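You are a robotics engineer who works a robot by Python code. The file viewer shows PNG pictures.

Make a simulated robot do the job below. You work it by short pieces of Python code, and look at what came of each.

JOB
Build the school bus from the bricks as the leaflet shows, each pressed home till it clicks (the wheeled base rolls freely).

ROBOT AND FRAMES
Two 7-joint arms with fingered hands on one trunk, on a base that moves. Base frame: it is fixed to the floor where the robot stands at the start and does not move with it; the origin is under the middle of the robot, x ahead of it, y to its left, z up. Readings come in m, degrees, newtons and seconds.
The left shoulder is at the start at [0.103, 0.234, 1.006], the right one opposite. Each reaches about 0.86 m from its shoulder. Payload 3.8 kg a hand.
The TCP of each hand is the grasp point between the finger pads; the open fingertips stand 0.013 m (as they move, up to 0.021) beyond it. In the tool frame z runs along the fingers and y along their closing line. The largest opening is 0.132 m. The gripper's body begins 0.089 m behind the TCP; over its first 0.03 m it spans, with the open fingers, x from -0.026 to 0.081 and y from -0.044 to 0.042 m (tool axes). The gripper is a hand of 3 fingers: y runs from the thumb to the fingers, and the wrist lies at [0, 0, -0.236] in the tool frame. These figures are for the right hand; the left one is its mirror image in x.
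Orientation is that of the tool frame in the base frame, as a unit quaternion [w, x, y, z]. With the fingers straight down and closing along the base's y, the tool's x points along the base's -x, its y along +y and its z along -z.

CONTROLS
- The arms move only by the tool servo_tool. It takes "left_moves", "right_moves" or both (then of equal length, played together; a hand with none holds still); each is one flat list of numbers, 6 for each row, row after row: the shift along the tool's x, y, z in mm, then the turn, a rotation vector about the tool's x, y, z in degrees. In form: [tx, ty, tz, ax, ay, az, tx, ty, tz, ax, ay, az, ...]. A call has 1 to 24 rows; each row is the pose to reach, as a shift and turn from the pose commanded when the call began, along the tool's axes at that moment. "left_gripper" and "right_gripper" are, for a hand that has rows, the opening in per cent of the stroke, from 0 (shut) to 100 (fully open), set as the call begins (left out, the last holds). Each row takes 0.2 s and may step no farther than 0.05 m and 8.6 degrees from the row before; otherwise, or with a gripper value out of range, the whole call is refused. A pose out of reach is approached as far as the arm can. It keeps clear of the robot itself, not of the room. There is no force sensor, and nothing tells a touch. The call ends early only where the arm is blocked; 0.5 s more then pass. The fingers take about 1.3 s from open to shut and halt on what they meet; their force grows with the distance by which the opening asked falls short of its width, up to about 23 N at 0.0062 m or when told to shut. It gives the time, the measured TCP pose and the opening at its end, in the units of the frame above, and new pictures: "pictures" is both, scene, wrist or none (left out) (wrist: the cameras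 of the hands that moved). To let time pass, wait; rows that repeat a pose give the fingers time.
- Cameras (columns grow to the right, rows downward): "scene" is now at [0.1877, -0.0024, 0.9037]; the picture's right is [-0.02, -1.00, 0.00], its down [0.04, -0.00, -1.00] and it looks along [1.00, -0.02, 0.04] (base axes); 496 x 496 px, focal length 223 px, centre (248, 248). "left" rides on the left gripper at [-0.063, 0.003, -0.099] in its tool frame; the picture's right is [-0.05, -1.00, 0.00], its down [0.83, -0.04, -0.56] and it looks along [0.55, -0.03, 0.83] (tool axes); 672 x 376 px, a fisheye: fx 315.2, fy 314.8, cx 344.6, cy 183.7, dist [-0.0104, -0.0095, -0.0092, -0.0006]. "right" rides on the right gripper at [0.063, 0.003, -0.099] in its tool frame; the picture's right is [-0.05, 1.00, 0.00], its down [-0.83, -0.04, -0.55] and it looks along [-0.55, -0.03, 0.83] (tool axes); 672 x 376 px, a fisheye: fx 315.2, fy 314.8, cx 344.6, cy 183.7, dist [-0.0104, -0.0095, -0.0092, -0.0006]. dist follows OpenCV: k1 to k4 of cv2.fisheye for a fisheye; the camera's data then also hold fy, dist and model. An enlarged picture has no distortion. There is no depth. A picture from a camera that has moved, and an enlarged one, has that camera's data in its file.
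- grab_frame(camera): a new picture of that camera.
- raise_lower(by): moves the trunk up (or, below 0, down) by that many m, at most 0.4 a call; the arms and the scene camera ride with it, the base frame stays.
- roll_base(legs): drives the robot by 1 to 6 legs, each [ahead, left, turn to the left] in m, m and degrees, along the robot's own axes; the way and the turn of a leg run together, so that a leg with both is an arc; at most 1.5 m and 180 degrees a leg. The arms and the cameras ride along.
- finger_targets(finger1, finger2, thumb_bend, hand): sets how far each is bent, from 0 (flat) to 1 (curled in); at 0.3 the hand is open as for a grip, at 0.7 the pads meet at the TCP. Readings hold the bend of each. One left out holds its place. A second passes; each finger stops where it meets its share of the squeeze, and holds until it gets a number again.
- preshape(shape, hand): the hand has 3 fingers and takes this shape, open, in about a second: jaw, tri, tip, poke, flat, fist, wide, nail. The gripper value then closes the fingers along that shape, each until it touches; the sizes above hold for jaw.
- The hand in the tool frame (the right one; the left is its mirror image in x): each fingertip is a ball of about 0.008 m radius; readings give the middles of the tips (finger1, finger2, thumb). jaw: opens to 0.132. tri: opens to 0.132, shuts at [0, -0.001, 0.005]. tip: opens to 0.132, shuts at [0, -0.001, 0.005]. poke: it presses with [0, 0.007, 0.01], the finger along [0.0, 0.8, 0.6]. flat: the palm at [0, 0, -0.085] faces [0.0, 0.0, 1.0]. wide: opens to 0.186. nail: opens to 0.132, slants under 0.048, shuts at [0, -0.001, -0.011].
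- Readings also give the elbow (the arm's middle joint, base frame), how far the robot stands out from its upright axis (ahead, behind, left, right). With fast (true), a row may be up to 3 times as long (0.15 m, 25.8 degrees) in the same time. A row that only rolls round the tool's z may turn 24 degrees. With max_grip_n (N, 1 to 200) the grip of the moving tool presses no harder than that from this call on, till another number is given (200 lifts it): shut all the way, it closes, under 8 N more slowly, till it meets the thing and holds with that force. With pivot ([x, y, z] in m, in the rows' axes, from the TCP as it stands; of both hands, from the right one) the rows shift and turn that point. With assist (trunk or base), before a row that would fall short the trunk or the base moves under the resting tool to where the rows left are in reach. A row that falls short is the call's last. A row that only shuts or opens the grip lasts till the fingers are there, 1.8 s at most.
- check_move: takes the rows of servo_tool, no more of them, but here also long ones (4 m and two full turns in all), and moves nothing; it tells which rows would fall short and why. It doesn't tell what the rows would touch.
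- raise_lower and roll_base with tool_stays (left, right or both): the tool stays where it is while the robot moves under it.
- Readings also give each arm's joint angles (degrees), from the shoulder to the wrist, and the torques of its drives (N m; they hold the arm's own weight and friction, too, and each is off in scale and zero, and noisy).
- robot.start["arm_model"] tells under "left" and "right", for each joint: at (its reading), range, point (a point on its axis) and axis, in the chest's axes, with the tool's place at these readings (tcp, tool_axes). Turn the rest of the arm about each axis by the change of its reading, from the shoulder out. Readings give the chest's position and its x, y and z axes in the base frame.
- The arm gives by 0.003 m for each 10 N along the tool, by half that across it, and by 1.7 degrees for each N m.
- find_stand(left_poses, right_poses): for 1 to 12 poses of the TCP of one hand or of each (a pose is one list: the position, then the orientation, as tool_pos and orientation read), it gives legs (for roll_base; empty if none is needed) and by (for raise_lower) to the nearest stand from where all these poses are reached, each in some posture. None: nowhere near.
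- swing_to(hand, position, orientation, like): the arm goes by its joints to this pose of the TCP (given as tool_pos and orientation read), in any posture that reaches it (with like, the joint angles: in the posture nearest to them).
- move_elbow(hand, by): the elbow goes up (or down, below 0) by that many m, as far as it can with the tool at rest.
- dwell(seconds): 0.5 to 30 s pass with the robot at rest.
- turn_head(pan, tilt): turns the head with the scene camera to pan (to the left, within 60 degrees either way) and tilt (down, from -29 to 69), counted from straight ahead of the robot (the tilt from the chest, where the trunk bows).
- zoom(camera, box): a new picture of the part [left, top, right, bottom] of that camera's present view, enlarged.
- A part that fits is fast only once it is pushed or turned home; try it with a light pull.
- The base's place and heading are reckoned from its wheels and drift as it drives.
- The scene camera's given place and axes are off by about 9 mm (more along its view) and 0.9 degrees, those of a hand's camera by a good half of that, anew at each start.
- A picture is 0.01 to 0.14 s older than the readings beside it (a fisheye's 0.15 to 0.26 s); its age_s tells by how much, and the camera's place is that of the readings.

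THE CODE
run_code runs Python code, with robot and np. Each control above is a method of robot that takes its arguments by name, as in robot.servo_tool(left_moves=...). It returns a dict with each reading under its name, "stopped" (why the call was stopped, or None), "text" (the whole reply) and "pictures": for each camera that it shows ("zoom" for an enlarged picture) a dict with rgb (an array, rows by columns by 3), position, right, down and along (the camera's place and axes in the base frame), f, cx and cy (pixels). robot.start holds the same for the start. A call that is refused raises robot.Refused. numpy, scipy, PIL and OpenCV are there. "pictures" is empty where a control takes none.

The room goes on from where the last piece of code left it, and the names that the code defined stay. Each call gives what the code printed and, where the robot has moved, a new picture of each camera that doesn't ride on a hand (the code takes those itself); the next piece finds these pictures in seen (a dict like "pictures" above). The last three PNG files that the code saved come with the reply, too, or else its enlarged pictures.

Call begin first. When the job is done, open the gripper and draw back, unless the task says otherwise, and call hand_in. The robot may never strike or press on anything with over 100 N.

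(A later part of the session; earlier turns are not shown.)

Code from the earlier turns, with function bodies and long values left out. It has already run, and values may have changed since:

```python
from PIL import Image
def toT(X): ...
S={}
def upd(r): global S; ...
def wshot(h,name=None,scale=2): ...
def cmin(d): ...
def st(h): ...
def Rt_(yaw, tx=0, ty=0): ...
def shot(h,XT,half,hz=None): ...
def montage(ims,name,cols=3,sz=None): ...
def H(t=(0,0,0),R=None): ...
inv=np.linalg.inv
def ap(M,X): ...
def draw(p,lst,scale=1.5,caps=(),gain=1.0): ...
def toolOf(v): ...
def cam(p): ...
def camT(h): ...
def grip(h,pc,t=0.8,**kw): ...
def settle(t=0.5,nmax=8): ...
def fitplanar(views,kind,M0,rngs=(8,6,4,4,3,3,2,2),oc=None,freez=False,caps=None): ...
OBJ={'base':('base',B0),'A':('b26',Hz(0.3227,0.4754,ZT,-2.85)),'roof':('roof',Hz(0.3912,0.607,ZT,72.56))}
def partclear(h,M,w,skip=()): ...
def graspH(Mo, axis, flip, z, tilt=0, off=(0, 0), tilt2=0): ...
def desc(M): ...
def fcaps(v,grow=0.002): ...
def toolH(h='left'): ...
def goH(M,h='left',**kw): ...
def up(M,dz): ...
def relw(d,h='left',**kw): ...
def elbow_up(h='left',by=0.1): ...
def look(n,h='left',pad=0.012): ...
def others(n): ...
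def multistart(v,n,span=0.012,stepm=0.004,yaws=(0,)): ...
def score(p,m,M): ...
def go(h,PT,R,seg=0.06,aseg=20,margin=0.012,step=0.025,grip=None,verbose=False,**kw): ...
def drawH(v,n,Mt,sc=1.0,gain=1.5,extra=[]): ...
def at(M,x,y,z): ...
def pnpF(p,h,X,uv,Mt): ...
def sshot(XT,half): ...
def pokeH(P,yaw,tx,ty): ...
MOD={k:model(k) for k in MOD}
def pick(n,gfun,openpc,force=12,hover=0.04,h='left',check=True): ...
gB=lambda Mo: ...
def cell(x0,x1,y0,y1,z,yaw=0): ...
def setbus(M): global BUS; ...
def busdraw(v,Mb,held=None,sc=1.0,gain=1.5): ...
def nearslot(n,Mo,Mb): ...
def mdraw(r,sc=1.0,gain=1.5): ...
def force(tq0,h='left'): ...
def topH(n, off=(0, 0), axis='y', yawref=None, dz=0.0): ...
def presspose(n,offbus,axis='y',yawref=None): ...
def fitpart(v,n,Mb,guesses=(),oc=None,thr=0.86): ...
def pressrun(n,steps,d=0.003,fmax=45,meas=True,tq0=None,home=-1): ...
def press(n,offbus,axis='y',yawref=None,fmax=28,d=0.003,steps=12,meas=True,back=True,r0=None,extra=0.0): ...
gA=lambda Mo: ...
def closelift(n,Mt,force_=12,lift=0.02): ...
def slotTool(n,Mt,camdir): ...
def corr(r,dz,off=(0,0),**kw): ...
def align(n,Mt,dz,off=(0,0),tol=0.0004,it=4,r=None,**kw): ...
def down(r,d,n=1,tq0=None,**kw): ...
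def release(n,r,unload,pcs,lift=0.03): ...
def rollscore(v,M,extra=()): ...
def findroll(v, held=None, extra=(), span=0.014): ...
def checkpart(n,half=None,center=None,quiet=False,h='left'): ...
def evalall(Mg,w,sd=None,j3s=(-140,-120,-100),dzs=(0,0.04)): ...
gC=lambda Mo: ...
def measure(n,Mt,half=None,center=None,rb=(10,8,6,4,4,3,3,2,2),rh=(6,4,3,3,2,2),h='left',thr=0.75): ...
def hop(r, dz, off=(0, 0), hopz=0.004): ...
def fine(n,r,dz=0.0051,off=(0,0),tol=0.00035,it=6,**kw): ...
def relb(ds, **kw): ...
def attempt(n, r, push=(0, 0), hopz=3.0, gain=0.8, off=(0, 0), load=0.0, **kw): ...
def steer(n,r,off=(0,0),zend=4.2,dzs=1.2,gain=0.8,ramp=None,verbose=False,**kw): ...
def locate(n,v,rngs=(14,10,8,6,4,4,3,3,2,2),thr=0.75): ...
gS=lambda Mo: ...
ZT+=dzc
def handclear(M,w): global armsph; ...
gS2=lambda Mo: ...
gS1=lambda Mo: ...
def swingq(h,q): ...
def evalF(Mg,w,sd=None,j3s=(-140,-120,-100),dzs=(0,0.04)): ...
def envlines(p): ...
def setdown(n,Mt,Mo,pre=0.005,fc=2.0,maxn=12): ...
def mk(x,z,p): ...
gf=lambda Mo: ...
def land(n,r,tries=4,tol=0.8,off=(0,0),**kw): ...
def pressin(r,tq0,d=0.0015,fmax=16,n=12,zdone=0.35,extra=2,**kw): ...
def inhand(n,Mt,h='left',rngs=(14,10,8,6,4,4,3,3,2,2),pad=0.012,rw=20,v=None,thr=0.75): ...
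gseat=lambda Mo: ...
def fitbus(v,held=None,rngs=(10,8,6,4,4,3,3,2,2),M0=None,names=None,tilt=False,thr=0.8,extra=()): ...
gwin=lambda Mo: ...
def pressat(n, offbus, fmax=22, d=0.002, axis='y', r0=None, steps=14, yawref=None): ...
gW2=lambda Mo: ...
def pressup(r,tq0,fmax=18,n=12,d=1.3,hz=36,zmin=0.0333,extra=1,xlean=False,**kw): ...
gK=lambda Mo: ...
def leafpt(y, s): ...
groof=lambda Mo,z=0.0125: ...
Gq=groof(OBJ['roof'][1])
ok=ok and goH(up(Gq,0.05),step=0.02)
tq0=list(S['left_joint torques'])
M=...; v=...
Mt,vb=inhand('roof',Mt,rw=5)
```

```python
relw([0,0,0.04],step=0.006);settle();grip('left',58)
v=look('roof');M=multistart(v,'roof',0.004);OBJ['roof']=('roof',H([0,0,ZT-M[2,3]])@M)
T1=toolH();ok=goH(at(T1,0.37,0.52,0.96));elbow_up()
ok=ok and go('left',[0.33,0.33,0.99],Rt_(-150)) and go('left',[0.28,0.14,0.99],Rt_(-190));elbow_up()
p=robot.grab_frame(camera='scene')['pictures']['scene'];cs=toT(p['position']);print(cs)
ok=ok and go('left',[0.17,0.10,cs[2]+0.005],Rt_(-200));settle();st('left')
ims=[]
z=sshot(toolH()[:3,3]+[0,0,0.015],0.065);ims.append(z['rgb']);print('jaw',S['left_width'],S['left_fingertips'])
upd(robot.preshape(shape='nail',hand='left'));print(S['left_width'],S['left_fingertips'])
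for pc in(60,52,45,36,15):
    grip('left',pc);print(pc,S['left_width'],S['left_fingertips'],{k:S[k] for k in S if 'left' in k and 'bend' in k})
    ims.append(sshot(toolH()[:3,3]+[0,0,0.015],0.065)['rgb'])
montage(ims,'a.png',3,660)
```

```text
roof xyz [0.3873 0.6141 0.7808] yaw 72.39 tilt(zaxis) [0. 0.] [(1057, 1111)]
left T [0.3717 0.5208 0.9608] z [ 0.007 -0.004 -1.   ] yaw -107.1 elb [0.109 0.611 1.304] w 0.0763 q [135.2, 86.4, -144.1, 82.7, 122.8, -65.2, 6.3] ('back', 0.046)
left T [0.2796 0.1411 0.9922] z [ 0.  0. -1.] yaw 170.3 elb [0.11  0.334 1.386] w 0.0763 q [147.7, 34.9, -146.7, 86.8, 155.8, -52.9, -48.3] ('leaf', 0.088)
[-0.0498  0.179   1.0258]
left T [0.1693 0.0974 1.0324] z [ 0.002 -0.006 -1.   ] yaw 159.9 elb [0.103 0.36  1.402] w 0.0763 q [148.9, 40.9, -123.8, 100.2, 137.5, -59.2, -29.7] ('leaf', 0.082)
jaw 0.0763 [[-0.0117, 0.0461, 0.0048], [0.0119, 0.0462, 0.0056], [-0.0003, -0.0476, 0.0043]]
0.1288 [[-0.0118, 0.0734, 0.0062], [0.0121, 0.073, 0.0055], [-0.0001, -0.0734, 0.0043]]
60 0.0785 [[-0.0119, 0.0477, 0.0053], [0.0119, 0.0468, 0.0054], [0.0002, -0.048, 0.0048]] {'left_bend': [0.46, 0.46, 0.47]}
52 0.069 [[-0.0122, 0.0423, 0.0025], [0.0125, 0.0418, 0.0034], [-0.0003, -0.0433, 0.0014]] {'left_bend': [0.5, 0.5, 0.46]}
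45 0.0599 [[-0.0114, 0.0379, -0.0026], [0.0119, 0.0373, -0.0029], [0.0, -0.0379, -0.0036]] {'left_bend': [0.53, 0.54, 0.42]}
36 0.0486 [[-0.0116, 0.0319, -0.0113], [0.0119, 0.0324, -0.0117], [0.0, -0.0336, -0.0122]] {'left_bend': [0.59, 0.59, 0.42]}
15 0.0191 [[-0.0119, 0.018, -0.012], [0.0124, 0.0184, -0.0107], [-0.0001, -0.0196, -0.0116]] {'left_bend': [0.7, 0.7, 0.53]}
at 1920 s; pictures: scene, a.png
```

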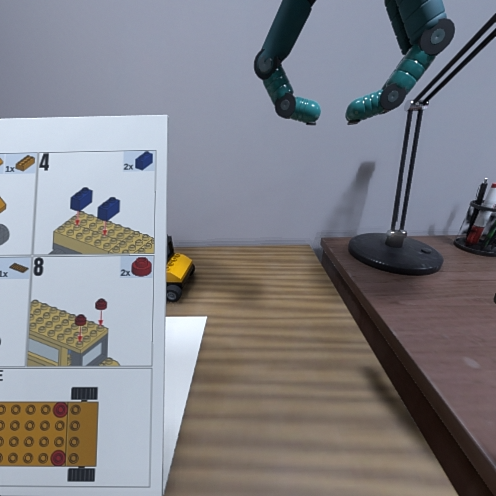

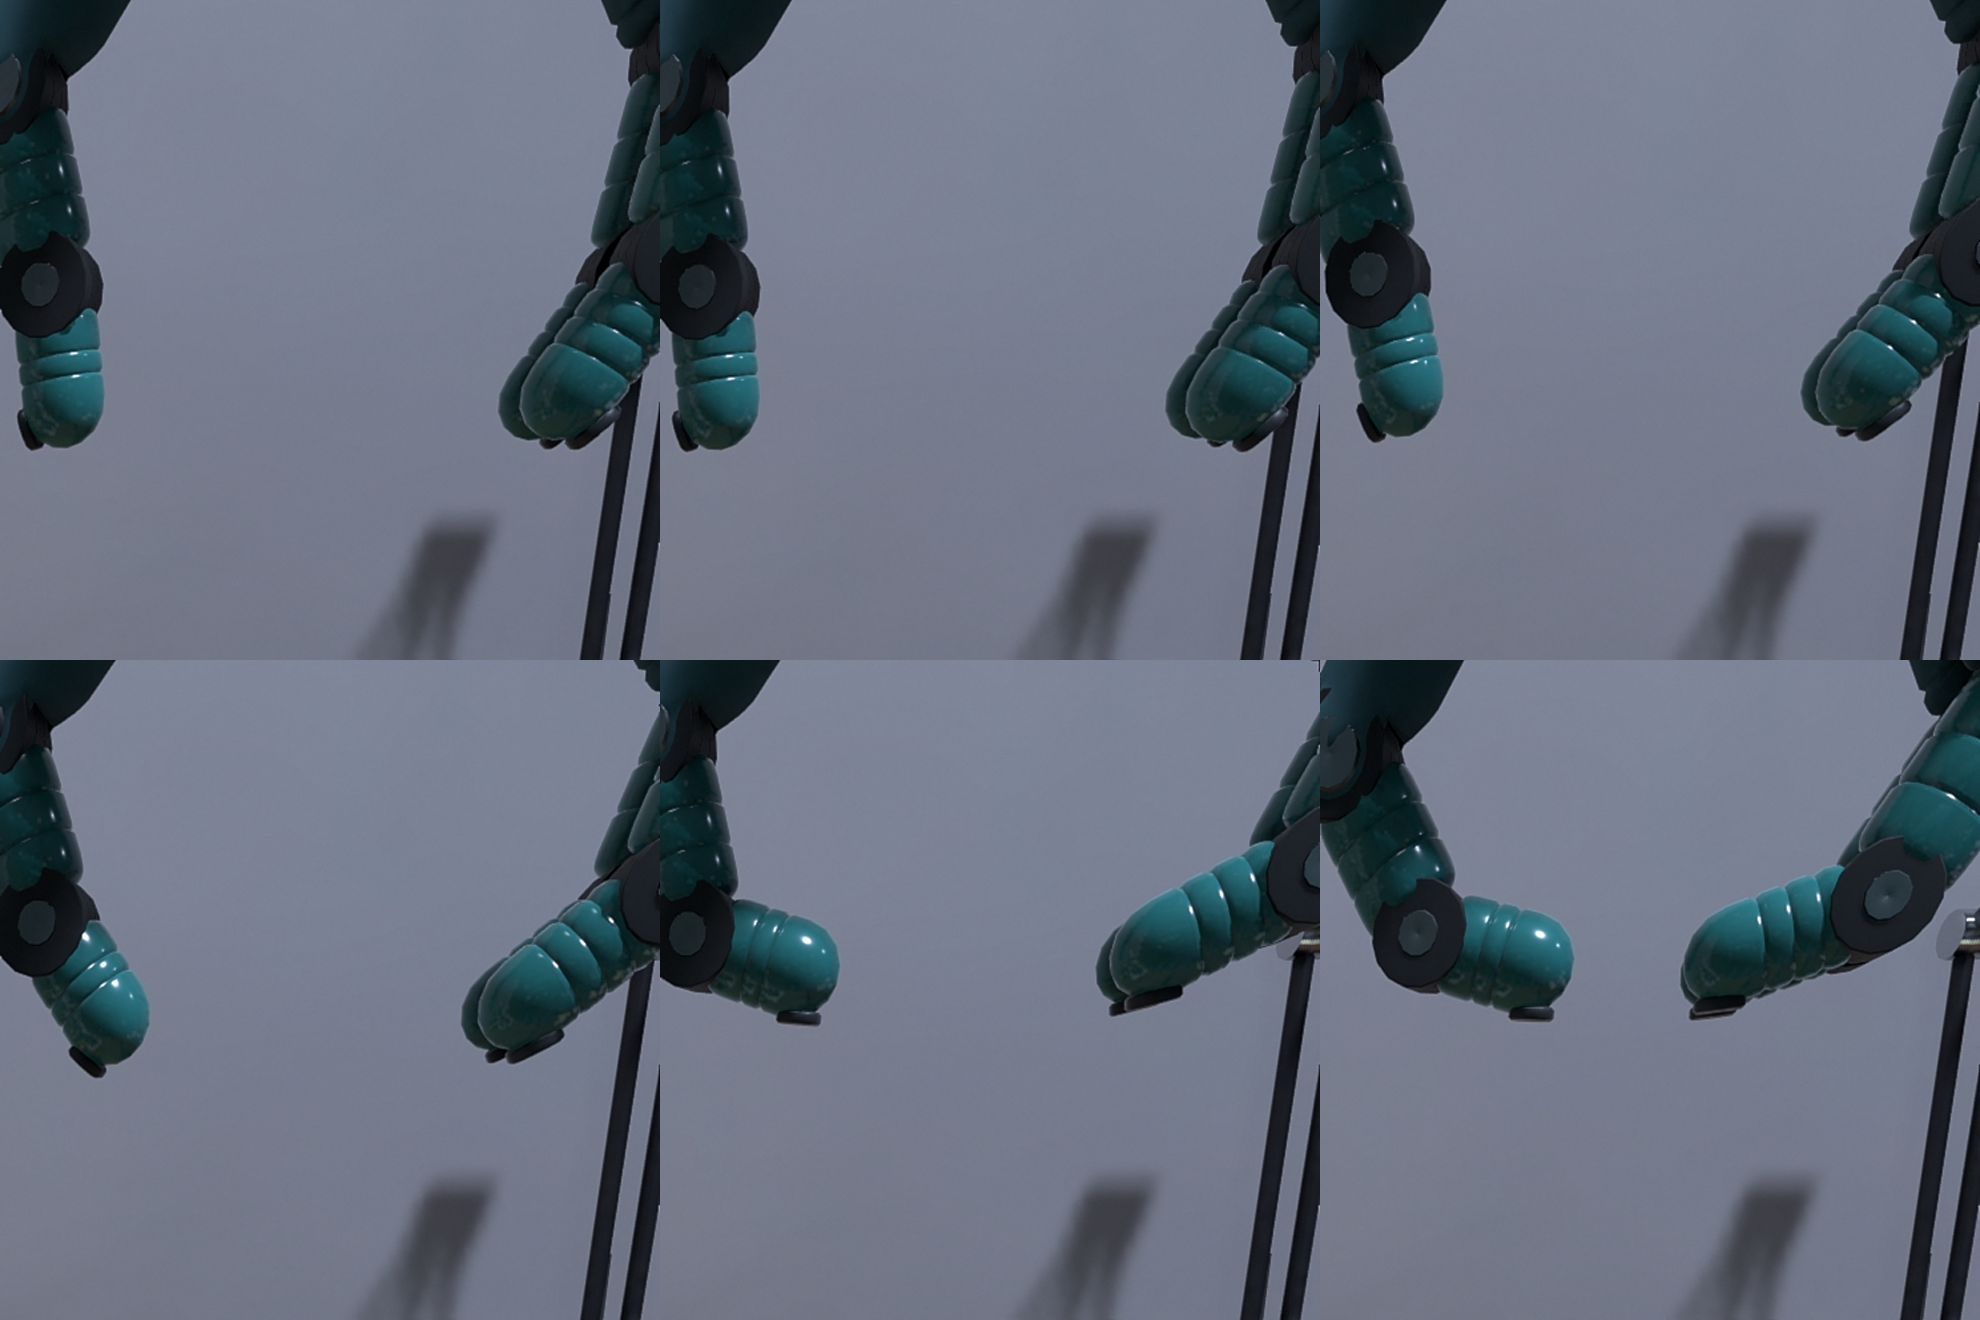

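```python
upd(robot.preshape(shape='wide',hand='left'));print(S['left_width'],S['left_fingertips'])
ims=[]
for pc in(78,72,67):
    grip('left',pc);print(pc,S['left_width'],S['left_fingertips'])
T=toolH();tp=ap(T,np.array(S['left_fingertips']))
ims=[sshot(tp[2]+[0,0,0.008],0.025)['rgb'],sshot(tp[:2].mean(0)+[0,0,0.008],0.025)['rgb'],sshot(T[:3,3]+[0,0,0.03],0.1)['rgb']]
montage(ims,'a.png',3,660)
gR=lambda Mo,z=0.0125:graspH(Mo,'x',-1,z,0,tilt2=-0.4)
Gq=gR(OBJ['roof'][1]);print(desc(Gq),Gq[:3,1].round(2),cmin(partclear('left',Gq,0.132,['roof'])),evalF(Gq,0.132))
Ts=slotTool('roof',inv(gR(np.eye(4),0.007)),[-1,0,0]);print(desc(Ts),cmin(partclear('left',Ts,0.132,['roof'])),evalF(Ts,0.132))
```

```text
0.1821 [[-0.012, 0.0983, -0.01], [0.0123, 0.0979, -0.01], [0.0001, -0.1003, -0.0138]]
78 0.1433 [[-0.0121, 0.0799, 0.0011], [0.0113, 0.0791, 0.0015], [-0.0006, -0.0811, 0.0009]]
72 0.1316 [[-0.0116, 0.0747, 0.0051], [0.0123, 0.0744, 0.0054], [0.0002, -0.0757, 0.0037]]
67 0.1248 [[-0.0119, 0.0699, 0.0047], [0.013, 0.0698, 0.0055], [-0.0008, -0.0708, 0.0045]]
p [0.3873 0.6141 0.7976] z [-0.   -0.01 -1.  ] cam side [-0.95  0.3  -0.  ] [-0.3  -0.95  0.01] ('R2', 0.042) [(-140, (0.043, 'back'), [102, 79, -140, 63, 142, -49, -109]), (-120, (0.043, 'back'), [92, 83, -120, 64, 127, -54, -102]), (-100, (0.039, 'leaf'), [80, 85, -100, 64, 117, -59, -98])]
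p [0.3059 0.3771 0.8813] z [-0.   -0.01 -1.  ] cam side [-1.    0.09 -0.  ] ('K', 0.003) [(-140, (0.039, 'leaf'), [129, 74, -140, 103, 114, -49, -42]), (-120, (0.039, 'leaf'), [116, 81, -120, 103, 105, -58, -37]), (-100, (0.039, 'leaf'), [101, 83, -100, 104, 99, -66, -35])]
at 1928 s; pictures: scene, a.png
```

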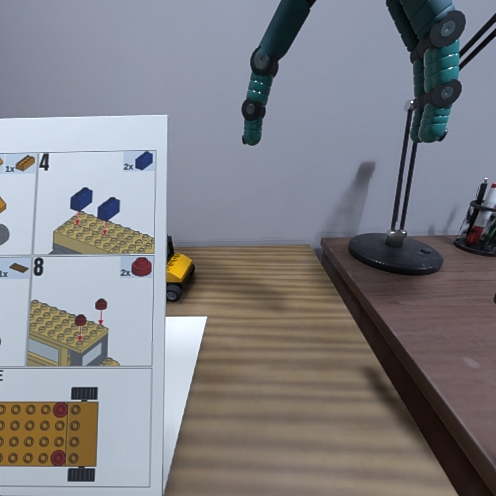

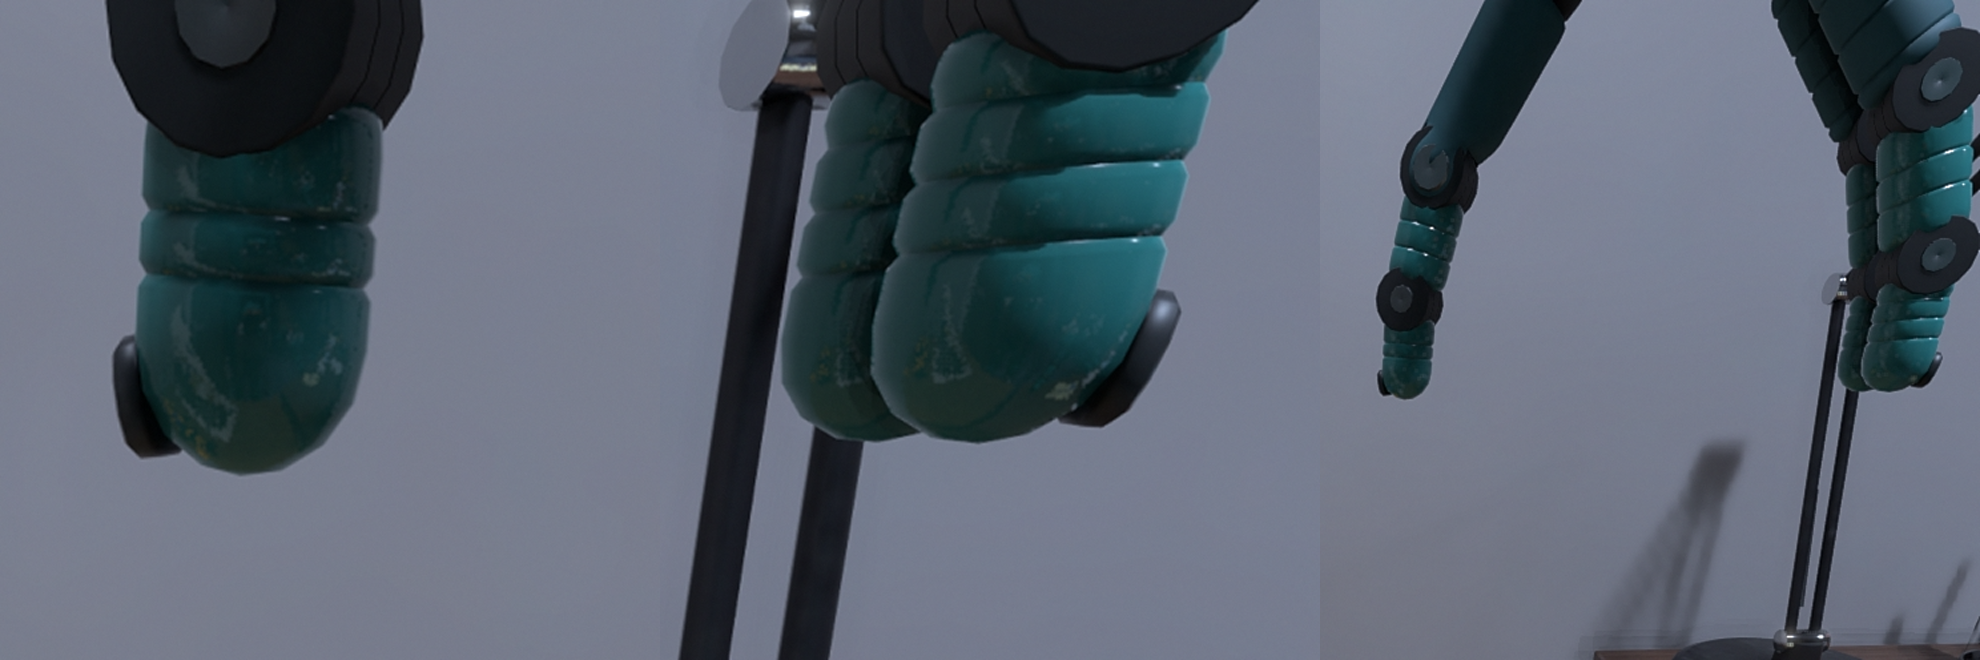

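```python
grip('left',73,max_grip_n=6);print(S['left_width'],S['left_fingertips'])
ok=go('left',[0.27,0.14,1.02],Rt_(-198)) and go('left',[0.34,0.33,0.99],Rt_(-198));elbow_up()
ok=ok and goH(at(Gq,0.37,0.56,0.95));elbow_up()
ok=ok and goH(up(Gq,0.05),step=0.02);settle();st('left')
v=look('roof');M=multistart(v,'roof',0.004);OBJ['roof']=('roof',H([0,0,ZT-M[2,3]])@M)
if ok:
    Mt,v=pick('roof',gR,73);tp=ap(inv(Mt),np.array(S['left_fingertips']));print((tp*1000).round(1).tolist())
    v=shot('left',OBJ['roof'][1][:3,3],0.095,0.02)
    montage([draw(v,[(MOD['roof'],inv(camT('left'))@Mt)],1.7,gain=1.2)],'a.png')
```

```text
0.1336 [[-0.012, 0.076, 0.0041], [0.0124, 0.0748, 0.0037], [-0.0003, -0.0771, 0.0029]]
left T [0.3401 0.3289 0.991 ] z [ 0.006  0.    -1.   ] yaw 161.9 elb [0.131 0.497 1.365] w 0.1337 q [143.6, 64.0, -146.9, 91.7, 134.2, -58.3, -64.9] ('back', 0.086)
left T [0.3707 0.5582 0.9518] z [ 0.002 -0.008 -1.   ] yaw 162.4 elb [0.098 0.623 1.3  ] w 0.1337 q [135.5, 89.9, -146.0, 80.3, 122.7, -65.6, -89.5] ('back', 0.06)
left T [0.3862 0.6163 0.848 ] z [-0.006 -0.006 -1.   ] yaw 162.3 elb [0.126 0.622 1.227] w 0.1337 q [99.9, 86.6, -123.8, 66.4, 125.8, -58.2, -101.0] ('back', 0.045)
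roof xyz [0.3886 0.6147 0.7803] yaw 72.31 tilt(zaxis) [0. 0.] [(1069, 1153)]
roof xyz [0.3887 0.6147 0.7803] yaw 72.31 tilt(zaxis) [0. 0.] shift mm [0.  0.  0.2] [(1078, 1153)]
parts ('R2', 0.041)
left T [0.3886 0.6121 0.7963] z [-0.006 -0.006 -1.   ] yaw 162.3 elb [0.139 0.617 1.195] w 0.1337 q [90.9, 82.8, -118.8, 63.0, 126.9, -54.0, -101.9] ('back', 0.043)
roof xyz [0.3885 0.6149 0.7803] yaw 72.37 tilt(zaxis) [0. 0.] shift mm [-0.2  0.2  0.2] [(1022, 1138)]
err in tool mm [-1.32 -1.56 -1.17] [0.05 0.11 0.04]
roof xyz [0.3887 0.6136 0.7803] yaw 72.28 tilt(zaxis) [0. 0.] shift mm [ 0.  -1.1  0.2] [(1025, 1139)]
err in tool mm [-0.75  0.4  -0.13]
[[-75.6, 11.2, 13.8], [-75.6, -12.4, 13.6], [77.5, -0.4, 13.9]]
at 1956 s; pictures: scene, a.png
```

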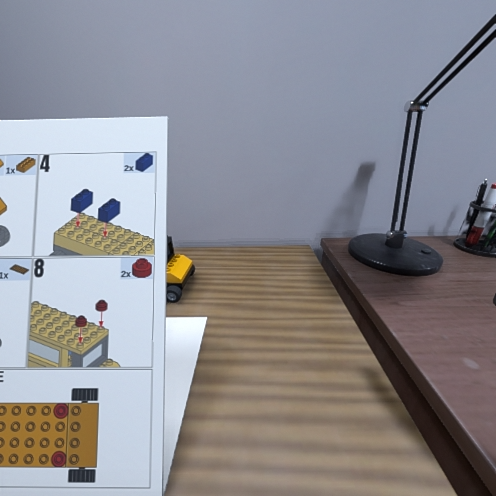

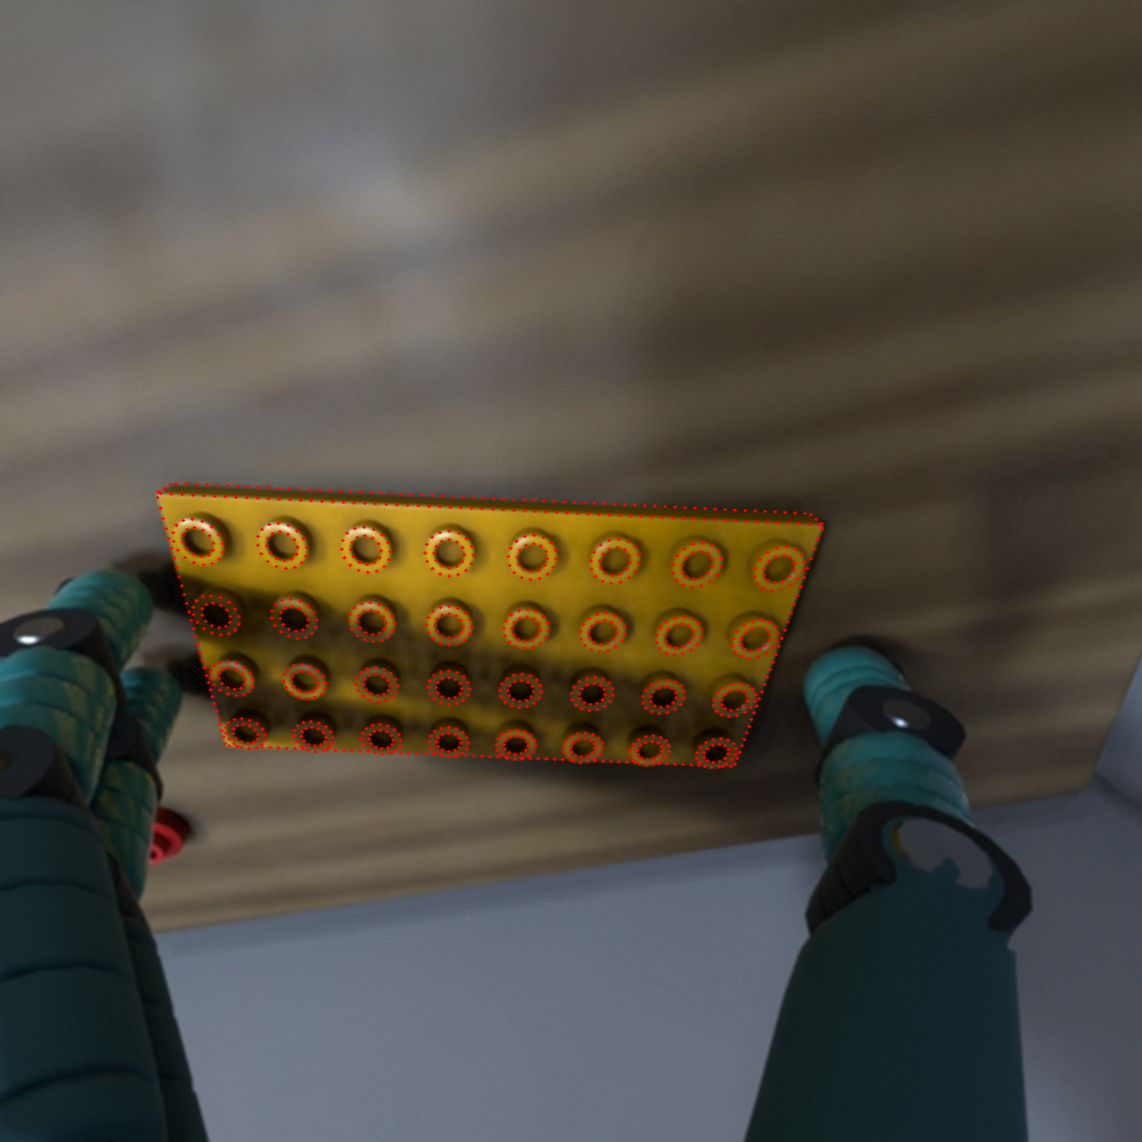

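```python
def tipsrel(n='roof',Mg=None):
    global Mt
    v=look(n);m=MOD[OBJ[n][0]]
    import io,contextlib
    with contextlib.redirect_stdout(io.StringIO()): Mt,_=inhand(n,Mt if Mg is None else inv(toolH())@Mg,rw=5,v=shot('left',(toolH()@Mt)[:3,3],m['a']+0.012,0.01))
    tp=ap(inv(Mt),np.array(S['left_fingertips']));Mw=toolH()@Mt
    print('F',force(tq0),'w',S['left_width'],(tp*1000).round(1).tolist(),'part z %.1f'%((Mw[2,3]-ZT)*1000),np.degrees(Mw[:2,2]).round(1));return tp
grip('left',71);tq0=list(S['left_joint torques']);Mr=toolH()@Mt
for i in range(7):
    relw([0,0,-0.001],step=0.001);settle();tp=tipsrel(Mg=Mr)
    if force(tq0)>1.5: break
grip('left',0,max_grip_n=5);tp=tipsrel();Mr=toolH()@Mt
for i in range(6):
    relw([0,0,-0.002],step=0.001);settle();tp=tipsrel(Mg=Mr)
    if force(tq0)>15: break
npush=i+1
```

```text
F -0.5 w 0.1317 [[-73.6, 12.1, 12.0], [-74.1, -12.1, 11.8], [75.3, 0.3, 11.1]] part z 1.9 [0.  0.1]
F -0.4 w 0.1317 [[-73.6, 12.1, 10.9], [-74.1, -12.1, 10.7], [75.3, 0.3, 10.0]] part z 0.0 [0.  0.1]
F -0.9 w 0.1317 [[-73.7, 12.1, 10.0], [-74.2, -12.1, 9.8], [75.2, 0.3, 9.0]] part z 0.6 [-0.   0.1]
F -1.0 w 0.1317 [[-73.7, 12.1, 9.0], [-74.2, -12.1, 8.8], [75.2, 0.3, 8.0]] part z 2.1 [-0.   0.1]
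F -1.0 w 0.1317 [[-73.7, 12.1, 9.0], [-74.1, -12.1, 8.8], [75.3, 0.3, 8.0]] part z 2.1 [-0.   0.1]
F -0.1 w 0.1318 [[-73.7, 12.2, 7.3], [-74.1, -12.0, 7.1], [75.2, 0.3, 6.5]] part z 0.2 [-0.3  0.1]
F -0.0 w 0.1317 [[-73.4, 11.3, 6.9], [-74.2, -12.6, 7.1], [75.5, -0.4, 6.2]] part z 0.6 [-0.3  0.1]
F 1.5 w 0.124 [[-70.5, 10.9, 7.5], [-70.9, -13.6, 6.7], [70.3, -0.2, 7.3]] part z 0.5 [-0.3  0.1]
F 3.2 w 0.124 [[-70.6, 11.1, 7.2], [-70.9, -13.4, 6.4], [70.2, 0.1, 7.0]] part z 0.5 [-0.3  0. ]
F 6.9 w 0.124 [[-70.7, 11.1, 6.9], [-71.0, -13.4, 6.2], [70.2, 0.1, 6.5]] part z 0.6 [-0.2  0.1]
F 8.7 w 0.1248 [[-71.6, 10.7, 5.8], [-70.2, -12.9, 5.8], [70.4, 0.0, 6.5]] part z 0.5 [-0.1  0. ]
F 11.0 w 0.1248 [[-71.6, 10.7, 5.8], [-70.2, -12.9, 5.7], [70.5, -0.0, 6.5]] part z 0.6 [-0.1  0. ]
F 13.8 w 0.1249 [[-71.7, 10.6, 5.8], [-70.3, -13.0, 5.7], [70.4, -0.1, 6.4]] part z 0.5 [-0.2 -0. ]
F 16.5 w 0.1248 [[-71.9, 10.6, 5.8], [-70.5, -13.0, 5.8], [70.2, -0.1, 6.3]] part z 0.5 [-0.1 -0.1]
at 1979 s; pictures: scene, 3383_zoom.png, 3387_zoom.png, 3388_zoom.png
```

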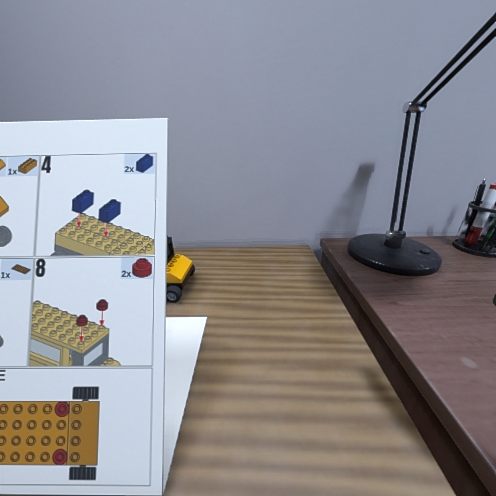

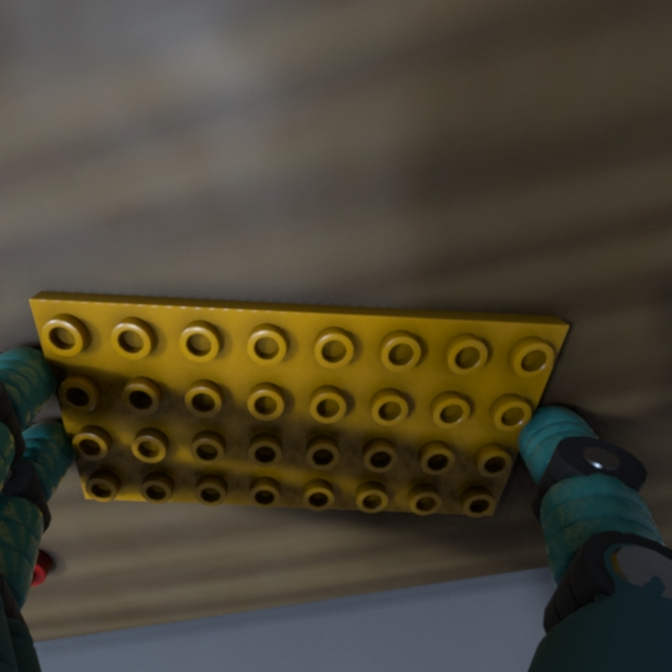

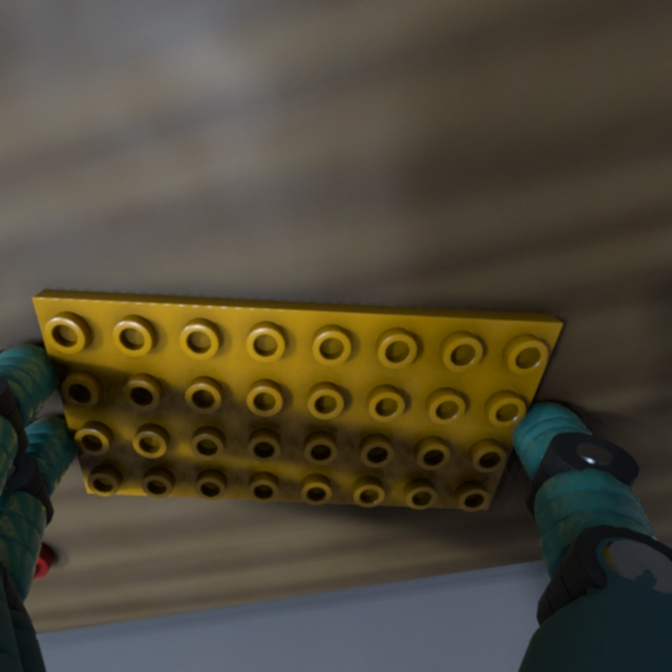

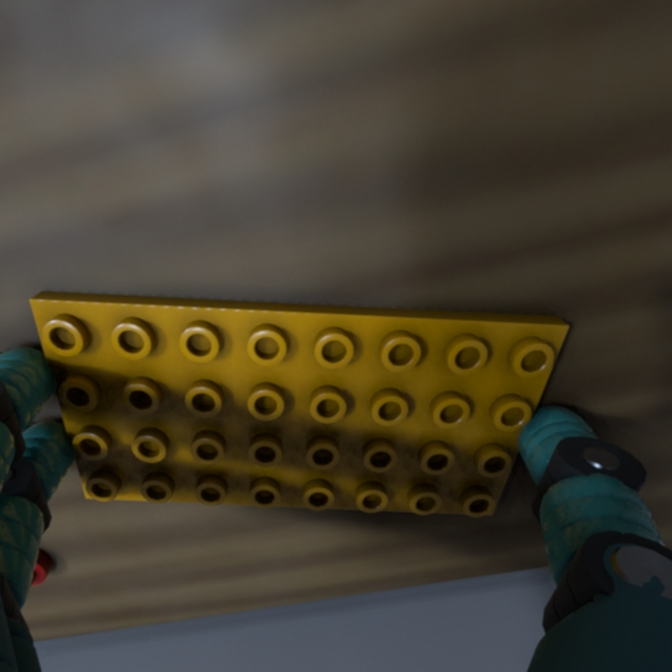

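```python
relw([0,0,0.011],step=0.002);settle();tp=tipsrel(Mg=Mr)
relw([0,0,0.006],step=0.002);settle();tp=tipsrel()
for i in range(3):
    upd(robot.dwell(seconds=5));tp=tipsrel()
v=shot('left',(toolH()@Mt)[:3,3],0.085,0.02)
montage([draw(v,[(MOD['roof'],inv(camT('left'))@Mt)],1.5,gain=1.4)],'a.png')
```

```text
F 4.2 w 0.1247 [[-72.2, 10.9, 6.3], [-70.8, -12.7, 6.3], [69.8, 0.3, 7.0]] part z 1.1 [-0.3 -0. ]
F 0.6 w 0.1235 [[-71.3, 11.3, 6.8], [-70.4, -12.4, 7.7], [67.6, -0.4, 11.4]] part z 2.7 [0.2 1.4]
F 1.0 w 0.1235 [[-71.3, 11.3, 6.8], [-70.3, -12.4, 7.8], [67.6, -0.4, 11.4]] part z 2.6 [0.2 1.4]
F 0.2 w 0.1235 [[-71.3, 11.3, 6.9], [-70.3, -12.4, 7.9], [67.6, -0.4, 11.4]] part z 2.5 [0.1 1.4]
F 0.6 w 0.1235 [[-71.3, 11.3, 7.0], [-70.3, -12.4, 7.9], [67.6, -0.4, 11.4]] part z 2.5 [0.1 1.3]
at 1999 s; pictures: scene, a.png
```

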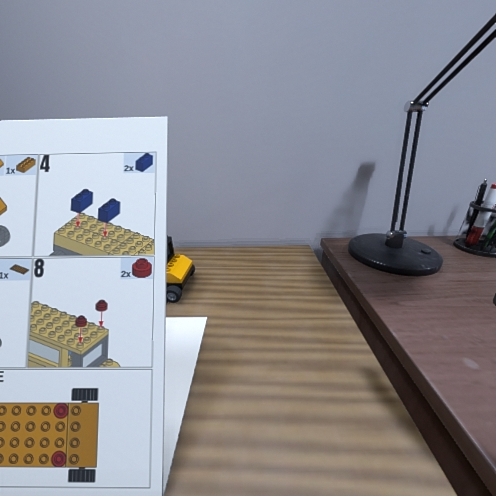

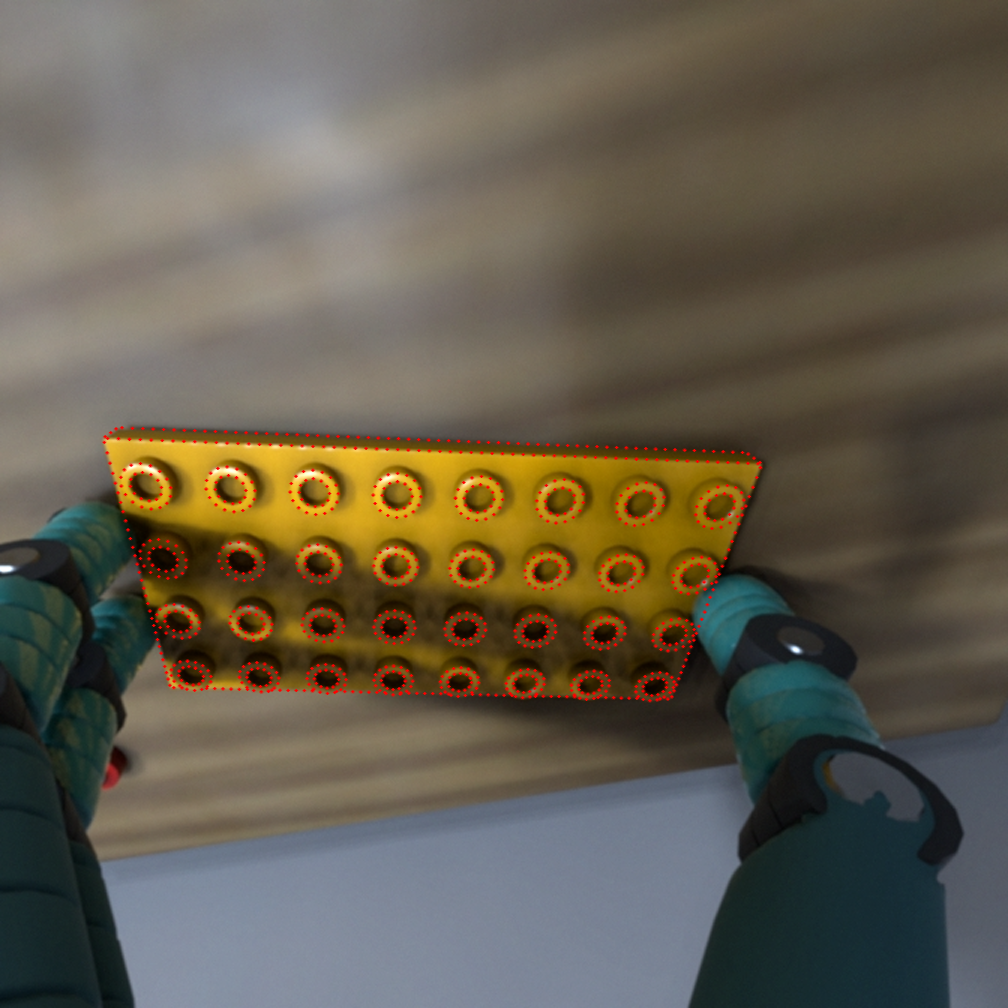

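```python
relw([0,0,-0.003],step=0.001);settle();tp=tipsrel()
grip('left',72);v=look('roof');M=multistart(v,'roof',0.003);OBJ['roof']=('roof',H([0,0,ZT-M[2,3]])@M);Mt=inv(toolOf(v))@M;Mr=M
relw([0,0,0.003],step=0.002);settle();tq0=list(S['left_joint torques']);tp=tipsrel(Mg=Mr)
for i in range(9):
    relw([0,0,-0.001],step=0.001);settle();tp=tipsrel(Mg=Mr)
    if tp[:,2].max()<0.0073 or force(tq0)>2.5: break
grip('left',0,max_grip_n=13);tp=tipsrel();Mr=toolH()@Mt
for i in range(4):
    relw([0,0,-0.0025],step=0.001);settle();tp=tipsrel(Mg=Mr)
    if force(tq0)>12: break
print('up')
for j in range(10):
    relw([0,0,0.0016],step=0.0008);settle();tp=tipsrel()
    if tp[:,2].max()>0.0098 or (toolH()@Mt)[2,3]-ZT>0.005: break
p=wshot('left','a.png')
```

```text
F 3.1 w 0.1224 [[-69.8, 10.1, 7.5], [-70.3, -12.8, 8.4], [67.6, -1.4, 11.0]] part z 0.9 [-0.3  0. ]
roof xyz [0.3882 0.617  0.7808] yaw 72.32 tilt(zaxis) [0. 0.] [(1010, 1131)]
F 0.0 w 0.1313 [[-77.4, 12.0, 10.0], [-76.2, -11.8, 10.0], [73.1, -0.6, 10.1]] part z 0.8 [-0.2  0.1]
F -0.6 w 0.1313 [[-77.4, 12.0, 10.0], [-76.2, -11.7, 10.0], [73.1, -0.6, 10.0]] part z 0.8 [-0.2  0.1]
F -0.2 w 0.1313 [[-78.6, 12.7, 9.0], [-77.4, -11.1, 9.0], [71.9, 0.1, 9.1]] part z 0.5 [-0.2  0.1]
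F -0.7 w 0.1313 [[-78.3, 11.9, 7.5], [-77.0, -11.9, 7.5], [72.2, -0.7, 7.6]] part z -0.2 [-0.2  0.1]
F 0.2 w 0.1316 [[-78.7, 11.8, 7.5], [-77.9, -12.2, 7.0], [73.2, -0.3, 7.6]] part z 1.6 [-0.2  0.1]
F 1.4 w 0.1313 [[-77.4, 11.8, 7.0], [-76.7, -12.3, 7.3], [71.7, 0.5, 7.1]] part z 1.5 [-0.2  0. ]
F 2.7 w 0.1307 [[-77.3, 11.8, 6.9], [-76.6, -12.9, 5.3], [72.1, -0.0, 5.5]] part z 1.3 [-0.3 -0.2]
F 3.7 w 0.1211 [[-69.2, 11.0, 6.1], [-70.1, -13.5, 7.2], [68.3, -0.4, 6.9]] part z 0.2 [-0.1  0.1]
F 5.6 w 0.1211 [[-69.2, 11.0, 6.0], [-70.1, -13.5, 7.1], [70.5, -0.4, 7.2]] part z 0.3 [-0.1  0.1]
F 10.1 w 0.121 [[-69.2, 10.9, 5.9], [-70.1, -13.6, 7.0], [70.4, -0.4, 7.1]] part z 0.3 [-0.3  0. ]
F 11.1 w 0.1209 [[-69.2, 10.9, 5.9], [-70.1, -13.6, 7.0], [70.4, -0.5, 7.0]] part z 0.2 [-0.2 -0. ]
F 15.6 w 0.1209 [[-69.1, 10.9, 5.8], [-70.1, -13.6, 6.9], [70.5, -0.5, 7.0]] part z 0.3 [-0.3 -0. ]
up
F 13.5 w 0.1209 [[-69.1, 10.9, 5.8], [-70.0, -13.6, 6.9], [70.5, -0.5, 7.0]] part z 0.3 [-0.3  0. ]
F 9.6 w 0.1208 [[-69.2, 10.8, 5.9], [-70.2, -13.7, 7.0], [70.4, -0.6, 7.0]] part z 0.2 [-0.2 -0. ]
F 8.3 w 0.1208 [[-69.2, 10.8, 5.9], [-70.1, -13.7, 7.0], [70.5, -0.6, 7.0]] part z 0.2 [-0.3  0. ]
F 7.1 w 0.1208 [[-69.2, 10.8, 5.9], [-70.1, -13.7, 7.0], [70.5, -0.6, 7.1]] part z 0.3 [-0.1 -0.1]
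F 4.4 w 0.1208 [[-69.2, 10.8, 6.0], [-70.1, -13.7, 7.1], [70.4, -0.6, 7.2]] part z 0.3 [-0.2 -0.1]
F 3.7 w 0.1208 [[-69.2, 10.8, 6.2], [-70.2, -13.7, 7.2], [70.4, -0.5, 7.3]] part z 0.2 [-0.1 -0. ]
F 2.5 w 0.1208 [[-69.0, 12.1, 6.4], [-70.2, -13.6, 7.6], [68.8, 0.1, 7.4]] part z 0.2 [-0.2 -0. ]
F 3.8 w 0.1212 [[-68.8, 12.0, 9.7], [-69.8, -11.9, 8.7], [68.3, 0.3, 9.2]] part z 1.0 [-0.2 -0.1]
F 2.5 w 0.121 [[-67.9, 11.3, 10.7], [-69.9, -11.8, 9.5], [68.2, 0.3, 10.1]] part z 0.9 [-0.2 -0. ]
at 2042 s; pictures: scene, a.png
```

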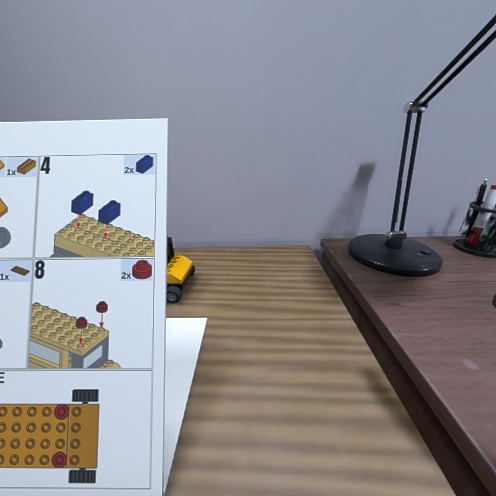

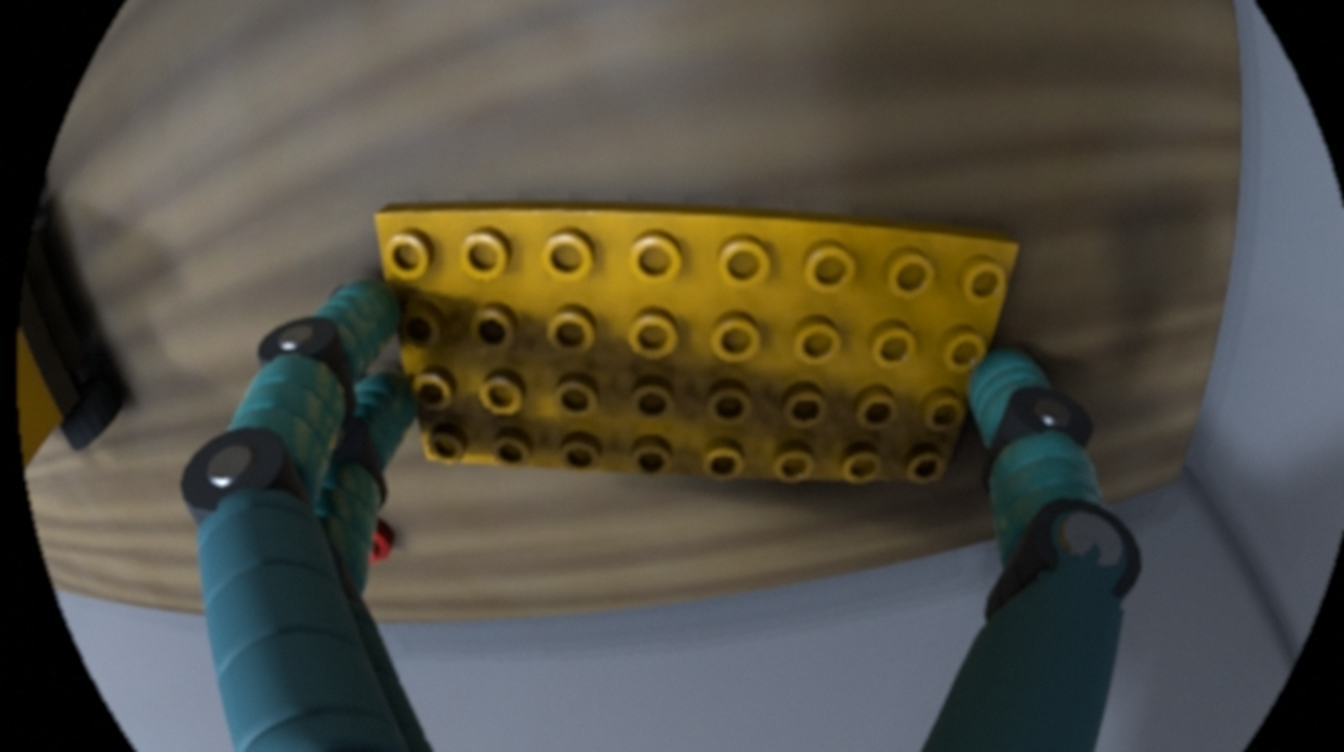

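```python
def tryroof(N,push=6,openpc=72):
    global Mt,Mr,tq0
    grip('left',openpc);relw([0,0,0.003],step=0.002);settle()
    v=look('roof');M=multistart(v,'roof',0.003);OBJ['roof']=('roof',H([0,0,ZT-M[2,3]])@M);Mt=inv(toolOf(v))@M;Mr=M
    tp=ap(inv(Mt),np.array(S['left_fingertips']));cx=(tp[:2,0].mean()+tp[2,0])/2
    relw(Mr[:3,:3]@[-cx,0,0.0095-tp[:,2].mean()],step=0.002);settle();tq0=list(S['left_joint torques']);tp=tipsrel(Mg=Mr)
    for i in range(6):
        if tp[:,2].mean()<0.0082: break
        relw([0,0,-0.0008],step=0.001);settle();tp=tipsrel(Mg=Mr)
    grip('left',0,max_grip_n=N);tp=tipsrel();Mr=toolH()@Mt
    for i in range(6):
        relw([0,0,-0.0015],step=0.001);settle();tp=tipsrel(Mg=Mr)
        if force(tq0)>push: break
    print('up')
    for j in range(10):
        relw([0,0,0.0016],step=0.0008);settle();tp=tipsrel()
        if tp[:,2].max()>0.0098 or (toolH()@Mt)[2,3]-ZT>0.0055: break
tryroof(2.5)
p=wshot('left','a.png')
```

```text
roof xyz [0.3885 0.6168 0.7818] yaw 72.25 tilt(zaxis) [0. 0.] [(1026, 1138)]
F 0.0 w 0.1312 [[-75.2, 12.5, 9.3], [-73.8, -11.7, 9.1], [76.0, -0.3, 10.4]] part z 1.7 [-0.2  0. ]
F -0.1 w 0.1312 [[-75.2, 12.4, 8.4], [-73.8, -11.8, 8.2], [76.0, -0.3, 9.5]] part z 1.7 [-0.2  0.1]
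F -0.1 w 0.1312 [[-75.2, 12.4, 7.4], [-73.9, -11.8, 7.2], [75.9, -0.3, 8.5]] part z 1.4 [-0.2  0.1]
F 1.3 w 0.1251 [[-70.8, 12.3, 6.8], [-70.3, -11.8, 6.5], [71.2, 0.7, 8.2]] part z 1.4 [-0.2  0.1]
F 2.4 w 0.1252 [[-70.9, 12.0, 6.0], [-71.2, -12.8, 7.1], [71.1, 0.3, 7.4]] part z 1.4 [-0.2  0.1]
F 2.8 w 0.1252 [[-70.9, 11.9, 5.8], [-71.2, -12.9, 6.9], [71.1, 0.2, 7.3]] part z 1.3 [-0.2  0.1]
F 5.1 w 0.1242 [[-71.5, 11.5, 6.3], [-71.6, -13.2, 6.3], [70.8, 0.2, 7.5]] part z 1.2 [-0.2  0.1]
F 7.2 w 0.1242 [[-71.4, 11.4, 6.2], [-71.4, -13.2, 6.2], [70.9, 0.2, 7.4]] part z 1.1 [-0.1  0.1]
up
F 5.4 w 0.1242 [[-71.3, 11.5, 6.2], [-71.4, -13.1, 6.2], [71.0, 0.1, 7.5]] part z 1.2 [-0.2  0.1]
F 2.9 w 0.1242 [[-71.3, 11.5, 6.6], [-71.4, -13.1, 6.6], [71.0, 0.0, 7.6]] part z 1.1 [-0.1  0.1]
F 1.7 w 0.1242 [[-71.3, 11.7, 6.9], [-71.4, -12.9, 6.8], [71.0, 0.1, 7.9]] part z 0.1 [-0.2  0.1]
F 0.8 w 0.1242 [[-71.2, 11.9, 8.2], [-71.3, -12.7, 8.1], [70.9, 0.1, 8.1]] part z 1.2 [-0.2  0.1]
F 1.1 w 0.1245 [[-70.0, 11.6, 9.5], [-70.7, -12.1, 9.7], [70.3, -0.2, 9.4]] part z 0.8 [-0.2  0. ]
F 0.9 w 0.1212 [[-69.0, 13.5, 10.5], [-68.3, -11.4, 10.6], [69.1, -0.2, 10.3]] part z 2.1 [-0.3  0. ]
at 2069 s; pictures: scene, a.png
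```

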